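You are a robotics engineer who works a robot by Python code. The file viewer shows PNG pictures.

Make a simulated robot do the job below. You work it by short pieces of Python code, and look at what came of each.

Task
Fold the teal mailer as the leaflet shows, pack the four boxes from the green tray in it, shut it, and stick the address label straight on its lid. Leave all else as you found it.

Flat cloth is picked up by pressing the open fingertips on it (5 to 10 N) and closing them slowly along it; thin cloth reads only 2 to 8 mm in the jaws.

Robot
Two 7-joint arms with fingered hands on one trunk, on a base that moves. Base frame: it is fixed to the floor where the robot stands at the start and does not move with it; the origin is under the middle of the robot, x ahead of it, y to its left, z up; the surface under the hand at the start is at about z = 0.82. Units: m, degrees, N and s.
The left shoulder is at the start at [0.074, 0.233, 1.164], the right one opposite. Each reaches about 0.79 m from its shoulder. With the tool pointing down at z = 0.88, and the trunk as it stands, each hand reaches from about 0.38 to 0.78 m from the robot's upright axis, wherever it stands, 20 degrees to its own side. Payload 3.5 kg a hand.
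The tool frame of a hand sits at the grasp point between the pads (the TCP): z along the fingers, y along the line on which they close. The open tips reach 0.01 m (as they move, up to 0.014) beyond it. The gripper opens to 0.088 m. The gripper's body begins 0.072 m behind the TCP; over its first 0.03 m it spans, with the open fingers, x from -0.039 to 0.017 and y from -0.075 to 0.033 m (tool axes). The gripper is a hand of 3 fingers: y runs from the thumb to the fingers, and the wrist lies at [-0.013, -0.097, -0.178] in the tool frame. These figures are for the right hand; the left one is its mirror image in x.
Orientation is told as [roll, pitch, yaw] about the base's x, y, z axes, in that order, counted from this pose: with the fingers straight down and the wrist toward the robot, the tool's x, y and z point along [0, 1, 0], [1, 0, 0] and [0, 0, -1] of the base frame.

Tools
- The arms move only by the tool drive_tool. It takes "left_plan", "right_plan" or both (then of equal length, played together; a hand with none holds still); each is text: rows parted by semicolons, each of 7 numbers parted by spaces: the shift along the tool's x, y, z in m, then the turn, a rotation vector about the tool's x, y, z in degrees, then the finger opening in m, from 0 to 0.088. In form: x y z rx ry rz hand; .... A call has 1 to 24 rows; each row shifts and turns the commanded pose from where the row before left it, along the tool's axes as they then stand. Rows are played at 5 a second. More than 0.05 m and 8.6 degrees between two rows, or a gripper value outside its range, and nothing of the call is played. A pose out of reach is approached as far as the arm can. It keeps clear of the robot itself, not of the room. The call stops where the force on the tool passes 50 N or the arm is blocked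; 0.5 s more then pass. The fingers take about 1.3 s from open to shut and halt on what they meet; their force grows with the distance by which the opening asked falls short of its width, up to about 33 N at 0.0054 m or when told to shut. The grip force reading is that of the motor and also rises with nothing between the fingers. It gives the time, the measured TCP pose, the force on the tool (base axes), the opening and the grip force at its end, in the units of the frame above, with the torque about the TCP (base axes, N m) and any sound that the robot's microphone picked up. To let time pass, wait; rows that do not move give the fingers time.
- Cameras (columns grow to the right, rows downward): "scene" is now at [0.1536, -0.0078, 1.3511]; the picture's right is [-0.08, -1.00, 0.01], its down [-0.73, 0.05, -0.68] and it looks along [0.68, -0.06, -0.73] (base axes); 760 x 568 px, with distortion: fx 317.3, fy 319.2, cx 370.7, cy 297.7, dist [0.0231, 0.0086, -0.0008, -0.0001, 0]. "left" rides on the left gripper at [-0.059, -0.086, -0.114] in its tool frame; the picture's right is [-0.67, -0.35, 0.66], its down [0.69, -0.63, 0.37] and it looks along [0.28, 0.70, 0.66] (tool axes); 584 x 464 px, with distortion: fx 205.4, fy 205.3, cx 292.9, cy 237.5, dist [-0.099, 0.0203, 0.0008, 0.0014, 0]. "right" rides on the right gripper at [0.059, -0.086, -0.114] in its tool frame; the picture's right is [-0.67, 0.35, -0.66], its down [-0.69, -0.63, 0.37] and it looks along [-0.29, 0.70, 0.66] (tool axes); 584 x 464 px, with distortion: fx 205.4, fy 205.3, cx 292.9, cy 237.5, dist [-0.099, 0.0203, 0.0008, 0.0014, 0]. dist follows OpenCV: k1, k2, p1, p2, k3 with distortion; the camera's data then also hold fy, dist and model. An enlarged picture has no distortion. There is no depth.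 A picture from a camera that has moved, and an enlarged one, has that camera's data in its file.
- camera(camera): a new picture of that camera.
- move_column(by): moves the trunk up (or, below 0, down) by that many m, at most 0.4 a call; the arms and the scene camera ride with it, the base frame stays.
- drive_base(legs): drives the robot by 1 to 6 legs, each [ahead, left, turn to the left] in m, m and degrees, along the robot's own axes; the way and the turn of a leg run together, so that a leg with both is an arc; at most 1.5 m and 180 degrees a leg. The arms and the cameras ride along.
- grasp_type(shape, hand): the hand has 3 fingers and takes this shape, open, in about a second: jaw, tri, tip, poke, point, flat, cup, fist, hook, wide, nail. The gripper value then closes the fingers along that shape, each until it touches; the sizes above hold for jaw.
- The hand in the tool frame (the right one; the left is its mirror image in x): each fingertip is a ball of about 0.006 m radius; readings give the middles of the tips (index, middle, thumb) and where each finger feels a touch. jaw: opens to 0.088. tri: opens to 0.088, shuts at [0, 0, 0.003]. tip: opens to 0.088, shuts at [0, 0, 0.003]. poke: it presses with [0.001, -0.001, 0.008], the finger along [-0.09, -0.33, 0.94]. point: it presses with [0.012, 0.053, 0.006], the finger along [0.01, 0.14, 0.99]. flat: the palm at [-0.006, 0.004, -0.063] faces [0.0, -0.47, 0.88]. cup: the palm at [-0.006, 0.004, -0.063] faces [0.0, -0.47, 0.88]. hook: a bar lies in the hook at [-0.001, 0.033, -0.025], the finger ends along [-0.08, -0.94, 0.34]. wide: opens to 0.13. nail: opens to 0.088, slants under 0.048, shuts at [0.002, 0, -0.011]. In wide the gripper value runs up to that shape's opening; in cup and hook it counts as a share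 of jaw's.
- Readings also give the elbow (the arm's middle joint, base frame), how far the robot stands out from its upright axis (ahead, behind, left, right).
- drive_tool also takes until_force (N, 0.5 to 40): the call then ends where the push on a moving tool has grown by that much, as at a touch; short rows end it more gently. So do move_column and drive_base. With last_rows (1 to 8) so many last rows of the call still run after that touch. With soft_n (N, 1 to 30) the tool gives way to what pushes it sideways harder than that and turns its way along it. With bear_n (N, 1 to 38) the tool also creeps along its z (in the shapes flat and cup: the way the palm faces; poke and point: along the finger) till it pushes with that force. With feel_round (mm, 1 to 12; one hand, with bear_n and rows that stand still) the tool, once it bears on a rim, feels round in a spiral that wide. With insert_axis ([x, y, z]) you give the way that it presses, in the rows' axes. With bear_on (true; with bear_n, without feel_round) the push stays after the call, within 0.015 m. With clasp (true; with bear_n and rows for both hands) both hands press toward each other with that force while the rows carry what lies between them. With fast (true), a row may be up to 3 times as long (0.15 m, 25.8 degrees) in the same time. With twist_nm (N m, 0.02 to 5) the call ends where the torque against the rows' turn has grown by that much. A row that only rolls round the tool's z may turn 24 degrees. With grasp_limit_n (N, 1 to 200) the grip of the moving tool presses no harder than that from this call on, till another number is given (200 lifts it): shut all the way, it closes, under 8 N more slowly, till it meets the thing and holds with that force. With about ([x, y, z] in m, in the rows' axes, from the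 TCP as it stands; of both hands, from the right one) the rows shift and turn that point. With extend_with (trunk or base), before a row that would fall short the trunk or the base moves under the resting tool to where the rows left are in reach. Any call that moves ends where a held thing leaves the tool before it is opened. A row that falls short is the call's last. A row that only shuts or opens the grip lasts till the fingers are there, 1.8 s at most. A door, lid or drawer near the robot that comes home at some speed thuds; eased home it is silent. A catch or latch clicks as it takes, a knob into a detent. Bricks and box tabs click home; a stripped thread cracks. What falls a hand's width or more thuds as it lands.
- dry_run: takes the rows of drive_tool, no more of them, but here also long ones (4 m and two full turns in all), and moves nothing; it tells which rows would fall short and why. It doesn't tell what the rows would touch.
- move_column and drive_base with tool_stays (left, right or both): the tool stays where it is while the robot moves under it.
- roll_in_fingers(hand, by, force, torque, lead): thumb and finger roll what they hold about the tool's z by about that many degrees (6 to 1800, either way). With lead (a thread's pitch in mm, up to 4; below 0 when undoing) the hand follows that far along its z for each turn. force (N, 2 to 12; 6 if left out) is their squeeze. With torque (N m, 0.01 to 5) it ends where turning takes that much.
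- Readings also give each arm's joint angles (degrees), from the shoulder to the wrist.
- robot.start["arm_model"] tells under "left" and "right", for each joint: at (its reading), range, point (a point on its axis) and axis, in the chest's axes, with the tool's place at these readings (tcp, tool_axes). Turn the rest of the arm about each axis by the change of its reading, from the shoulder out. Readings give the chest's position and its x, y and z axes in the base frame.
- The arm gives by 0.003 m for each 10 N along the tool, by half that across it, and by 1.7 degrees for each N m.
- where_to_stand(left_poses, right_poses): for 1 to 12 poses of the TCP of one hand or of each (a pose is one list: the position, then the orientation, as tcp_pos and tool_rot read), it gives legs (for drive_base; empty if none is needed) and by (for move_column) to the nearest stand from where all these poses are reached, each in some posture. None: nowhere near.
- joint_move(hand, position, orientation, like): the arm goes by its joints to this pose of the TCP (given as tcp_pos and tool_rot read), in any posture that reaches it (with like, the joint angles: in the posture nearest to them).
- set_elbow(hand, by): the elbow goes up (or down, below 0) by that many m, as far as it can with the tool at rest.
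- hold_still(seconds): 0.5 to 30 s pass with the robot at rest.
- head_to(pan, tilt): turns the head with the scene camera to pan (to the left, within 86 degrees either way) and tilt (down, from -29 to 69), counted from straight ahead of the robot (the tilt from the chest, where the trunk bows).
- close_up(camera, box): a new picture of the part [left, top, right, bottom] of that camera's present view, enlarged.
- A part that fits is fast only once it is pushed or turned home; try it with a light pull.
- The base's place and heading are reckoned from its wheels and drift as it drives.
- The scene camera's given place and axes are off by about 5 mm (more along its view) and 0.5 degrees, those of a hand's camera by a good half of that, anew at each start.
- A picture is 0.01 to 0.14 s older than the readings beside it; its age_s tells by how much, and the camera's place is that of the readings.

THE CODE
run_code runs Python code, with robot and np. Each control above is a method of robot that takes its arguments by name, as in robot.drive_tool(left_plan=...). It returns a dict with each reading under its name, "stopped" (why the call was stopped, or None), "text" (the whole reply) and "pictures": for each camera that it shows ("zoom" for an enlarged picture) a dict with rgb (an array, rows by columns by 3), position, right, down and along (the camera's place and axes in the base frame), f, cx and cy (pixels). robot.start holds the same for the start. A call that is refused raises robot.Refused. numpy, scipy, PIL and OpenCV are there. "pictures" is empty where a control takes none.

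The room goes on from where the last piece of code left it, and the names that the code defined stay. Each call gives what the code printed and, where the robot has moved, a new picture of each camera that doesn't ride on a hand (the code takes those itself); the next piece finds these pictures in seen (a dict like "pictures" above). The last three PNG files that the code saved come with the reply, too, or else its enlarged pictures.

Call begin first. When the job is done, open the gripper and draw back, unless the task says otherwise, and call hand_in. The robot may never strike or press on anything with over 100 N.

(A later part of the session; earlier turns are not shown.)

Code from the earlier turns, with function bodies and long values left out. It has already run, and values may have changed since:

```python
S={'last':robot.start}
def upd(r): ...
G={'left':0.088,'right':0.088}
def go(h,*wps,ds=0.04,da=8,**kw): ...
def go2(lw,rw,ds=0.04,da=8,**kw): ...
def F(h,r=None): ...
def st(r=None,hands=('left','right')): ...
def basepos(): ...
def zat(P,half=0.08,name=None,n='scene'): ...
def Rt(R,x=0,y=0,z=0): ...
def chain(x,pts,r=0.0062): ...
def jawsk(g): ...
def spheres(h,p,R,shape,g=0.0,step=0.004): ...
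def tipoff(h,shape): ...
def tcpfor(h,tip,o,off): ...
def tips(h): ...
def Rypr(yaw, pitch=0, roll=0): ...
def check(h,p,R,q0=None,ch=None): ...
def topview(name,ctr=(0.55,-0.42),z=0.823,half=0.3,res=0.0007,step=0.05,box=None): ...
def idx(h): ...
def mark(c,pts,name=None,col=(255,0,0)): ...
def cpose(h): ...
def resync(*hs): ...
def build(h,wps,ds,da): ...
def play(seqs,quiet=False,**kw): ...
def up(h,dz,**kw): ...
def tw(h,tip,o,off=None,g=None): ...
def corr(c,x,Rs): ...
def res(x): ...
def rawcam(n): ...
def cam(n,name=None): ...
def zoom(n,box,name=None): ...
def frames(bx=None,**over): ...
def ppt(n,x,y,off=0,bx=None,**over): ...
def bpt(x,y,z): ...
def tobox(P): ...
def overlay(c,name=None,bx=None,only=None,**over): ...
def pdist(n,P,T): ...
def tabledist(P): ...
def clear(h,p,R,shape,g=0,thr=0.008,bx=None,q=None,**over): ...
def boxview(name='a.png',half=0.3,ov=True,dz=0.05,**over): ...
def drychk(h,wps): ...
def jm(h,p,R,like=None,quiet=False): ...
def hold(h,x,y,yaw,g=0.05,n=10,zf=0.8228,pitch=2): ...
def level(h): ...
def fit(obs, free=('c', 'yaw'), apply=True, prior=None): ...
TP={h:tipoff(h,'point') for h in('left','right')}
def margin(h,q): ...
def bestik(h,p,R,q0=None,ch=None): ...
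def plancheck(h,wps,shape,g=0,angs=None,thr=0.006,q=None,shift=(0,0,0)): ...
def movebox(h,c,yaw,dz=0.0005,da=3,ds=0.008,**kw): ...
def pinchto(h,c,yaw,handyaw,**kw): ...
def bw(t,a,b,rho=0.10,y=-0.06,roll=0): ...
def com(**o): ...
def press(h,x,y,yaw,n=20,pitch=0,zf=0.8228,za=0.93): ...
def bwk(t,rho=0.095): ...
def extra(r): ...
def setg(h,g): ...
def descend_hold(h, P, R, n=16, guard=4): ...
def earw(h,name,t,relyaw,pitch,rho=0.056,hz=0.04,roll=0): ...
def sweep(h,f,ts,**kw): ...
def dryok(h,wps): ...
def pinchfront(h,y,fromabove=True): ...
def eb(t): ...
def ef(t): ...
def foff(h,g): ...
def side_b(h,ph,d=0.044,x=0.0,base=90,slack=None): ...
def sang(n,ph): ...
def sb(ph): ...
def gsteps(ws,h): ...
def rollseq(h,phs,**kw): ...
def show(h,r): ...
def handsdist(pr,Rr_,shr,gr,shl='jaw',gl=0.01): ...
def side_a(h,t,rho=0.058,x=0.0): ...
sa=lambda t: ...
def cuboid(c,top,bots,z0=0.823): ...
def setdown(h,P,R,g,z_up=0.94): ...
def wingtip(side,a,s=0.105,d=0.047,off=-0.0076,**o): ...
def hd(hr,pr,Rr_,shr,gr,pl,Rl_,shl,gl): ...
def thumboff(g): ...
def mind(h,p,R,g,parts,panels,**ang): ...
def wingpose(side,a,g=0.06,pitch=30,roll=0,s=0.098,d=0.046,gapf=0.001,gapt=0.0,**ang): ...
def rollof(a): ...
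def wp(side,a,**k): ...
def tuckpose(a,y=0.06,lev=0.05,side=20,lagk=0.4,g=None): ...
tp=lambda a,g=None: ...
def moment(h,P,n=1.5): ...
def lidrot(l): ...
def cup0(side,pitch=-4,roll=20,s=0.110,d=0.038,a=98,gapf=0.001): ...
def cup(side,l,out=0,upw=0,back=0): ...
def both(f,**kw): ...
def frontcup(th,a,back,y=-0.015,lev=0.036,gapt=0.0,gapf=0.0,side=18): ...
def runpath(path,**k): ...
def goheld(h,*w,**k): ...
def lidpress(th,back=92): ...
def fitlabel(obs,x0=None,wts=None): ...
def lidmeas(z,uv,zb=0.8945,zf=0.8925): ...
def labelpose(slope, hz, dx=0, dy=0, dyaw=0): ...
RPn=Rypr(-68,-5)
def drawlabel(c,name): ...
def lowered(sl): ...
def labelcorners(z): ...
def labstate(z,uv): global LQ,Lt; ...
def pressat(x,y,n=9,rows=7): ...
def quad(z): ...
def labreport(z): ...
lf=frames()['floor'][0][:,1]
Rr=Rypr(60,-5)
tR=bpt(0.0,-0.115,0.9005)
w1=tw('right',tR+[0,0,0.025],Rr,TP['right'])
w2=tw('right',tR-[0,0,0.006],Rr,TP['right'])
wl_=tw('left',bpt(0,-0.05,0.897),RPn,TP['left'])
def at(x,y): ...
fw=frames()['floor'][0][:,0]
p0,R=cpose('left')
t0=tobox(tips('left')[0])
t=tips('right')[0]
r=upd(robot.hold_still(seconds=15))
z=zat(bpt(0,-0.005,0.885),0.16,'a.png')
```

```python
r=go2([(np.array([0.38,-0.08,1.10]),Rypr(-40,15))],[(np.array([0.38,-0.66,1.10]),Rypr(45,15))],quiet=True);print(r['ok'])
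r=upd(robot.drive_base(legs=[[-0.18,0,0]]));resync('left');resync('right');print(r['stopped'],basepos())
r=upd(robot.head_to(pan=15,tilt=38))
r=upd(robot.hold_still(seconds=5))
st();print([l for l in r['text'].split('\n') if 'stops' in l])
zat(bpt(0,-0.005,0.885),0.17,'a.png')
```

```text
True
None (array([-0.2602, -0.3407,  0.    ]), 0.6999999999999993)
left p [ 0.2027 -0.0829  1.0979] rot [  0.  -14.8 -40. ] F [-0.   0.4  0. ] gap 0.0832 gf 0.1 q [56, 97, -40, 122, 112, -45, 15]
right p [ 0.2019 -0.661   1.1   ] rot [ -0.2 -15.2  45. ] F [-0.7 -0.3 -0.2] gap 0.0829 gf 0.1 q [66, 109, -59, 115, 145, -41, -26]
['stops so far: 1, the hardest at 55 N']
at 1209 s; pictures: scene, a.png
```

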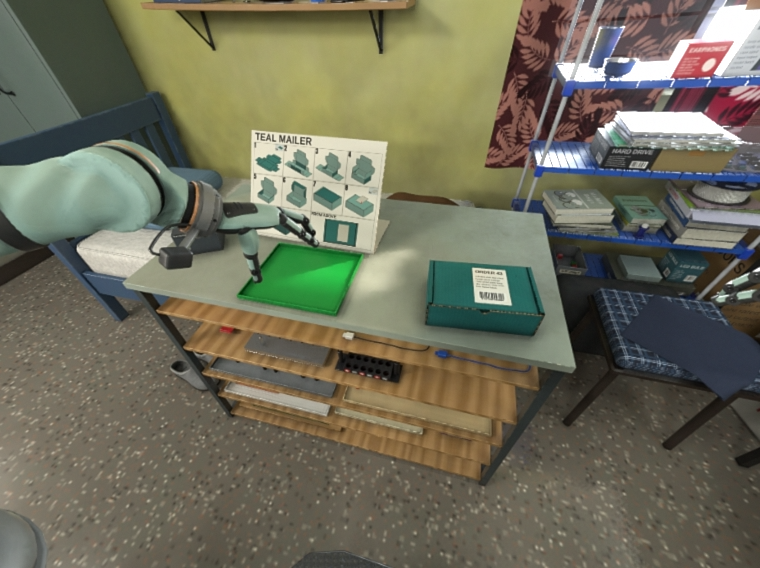

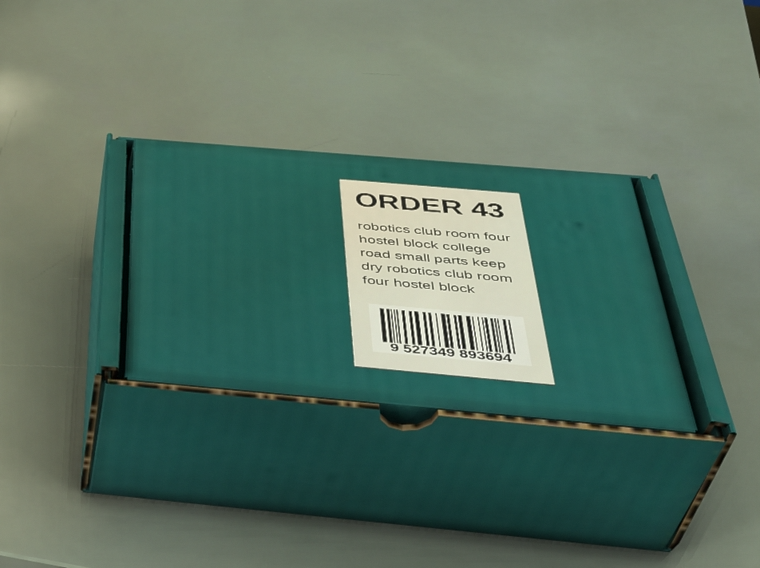

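Request:
hand_in()

```text
Handed in.
```

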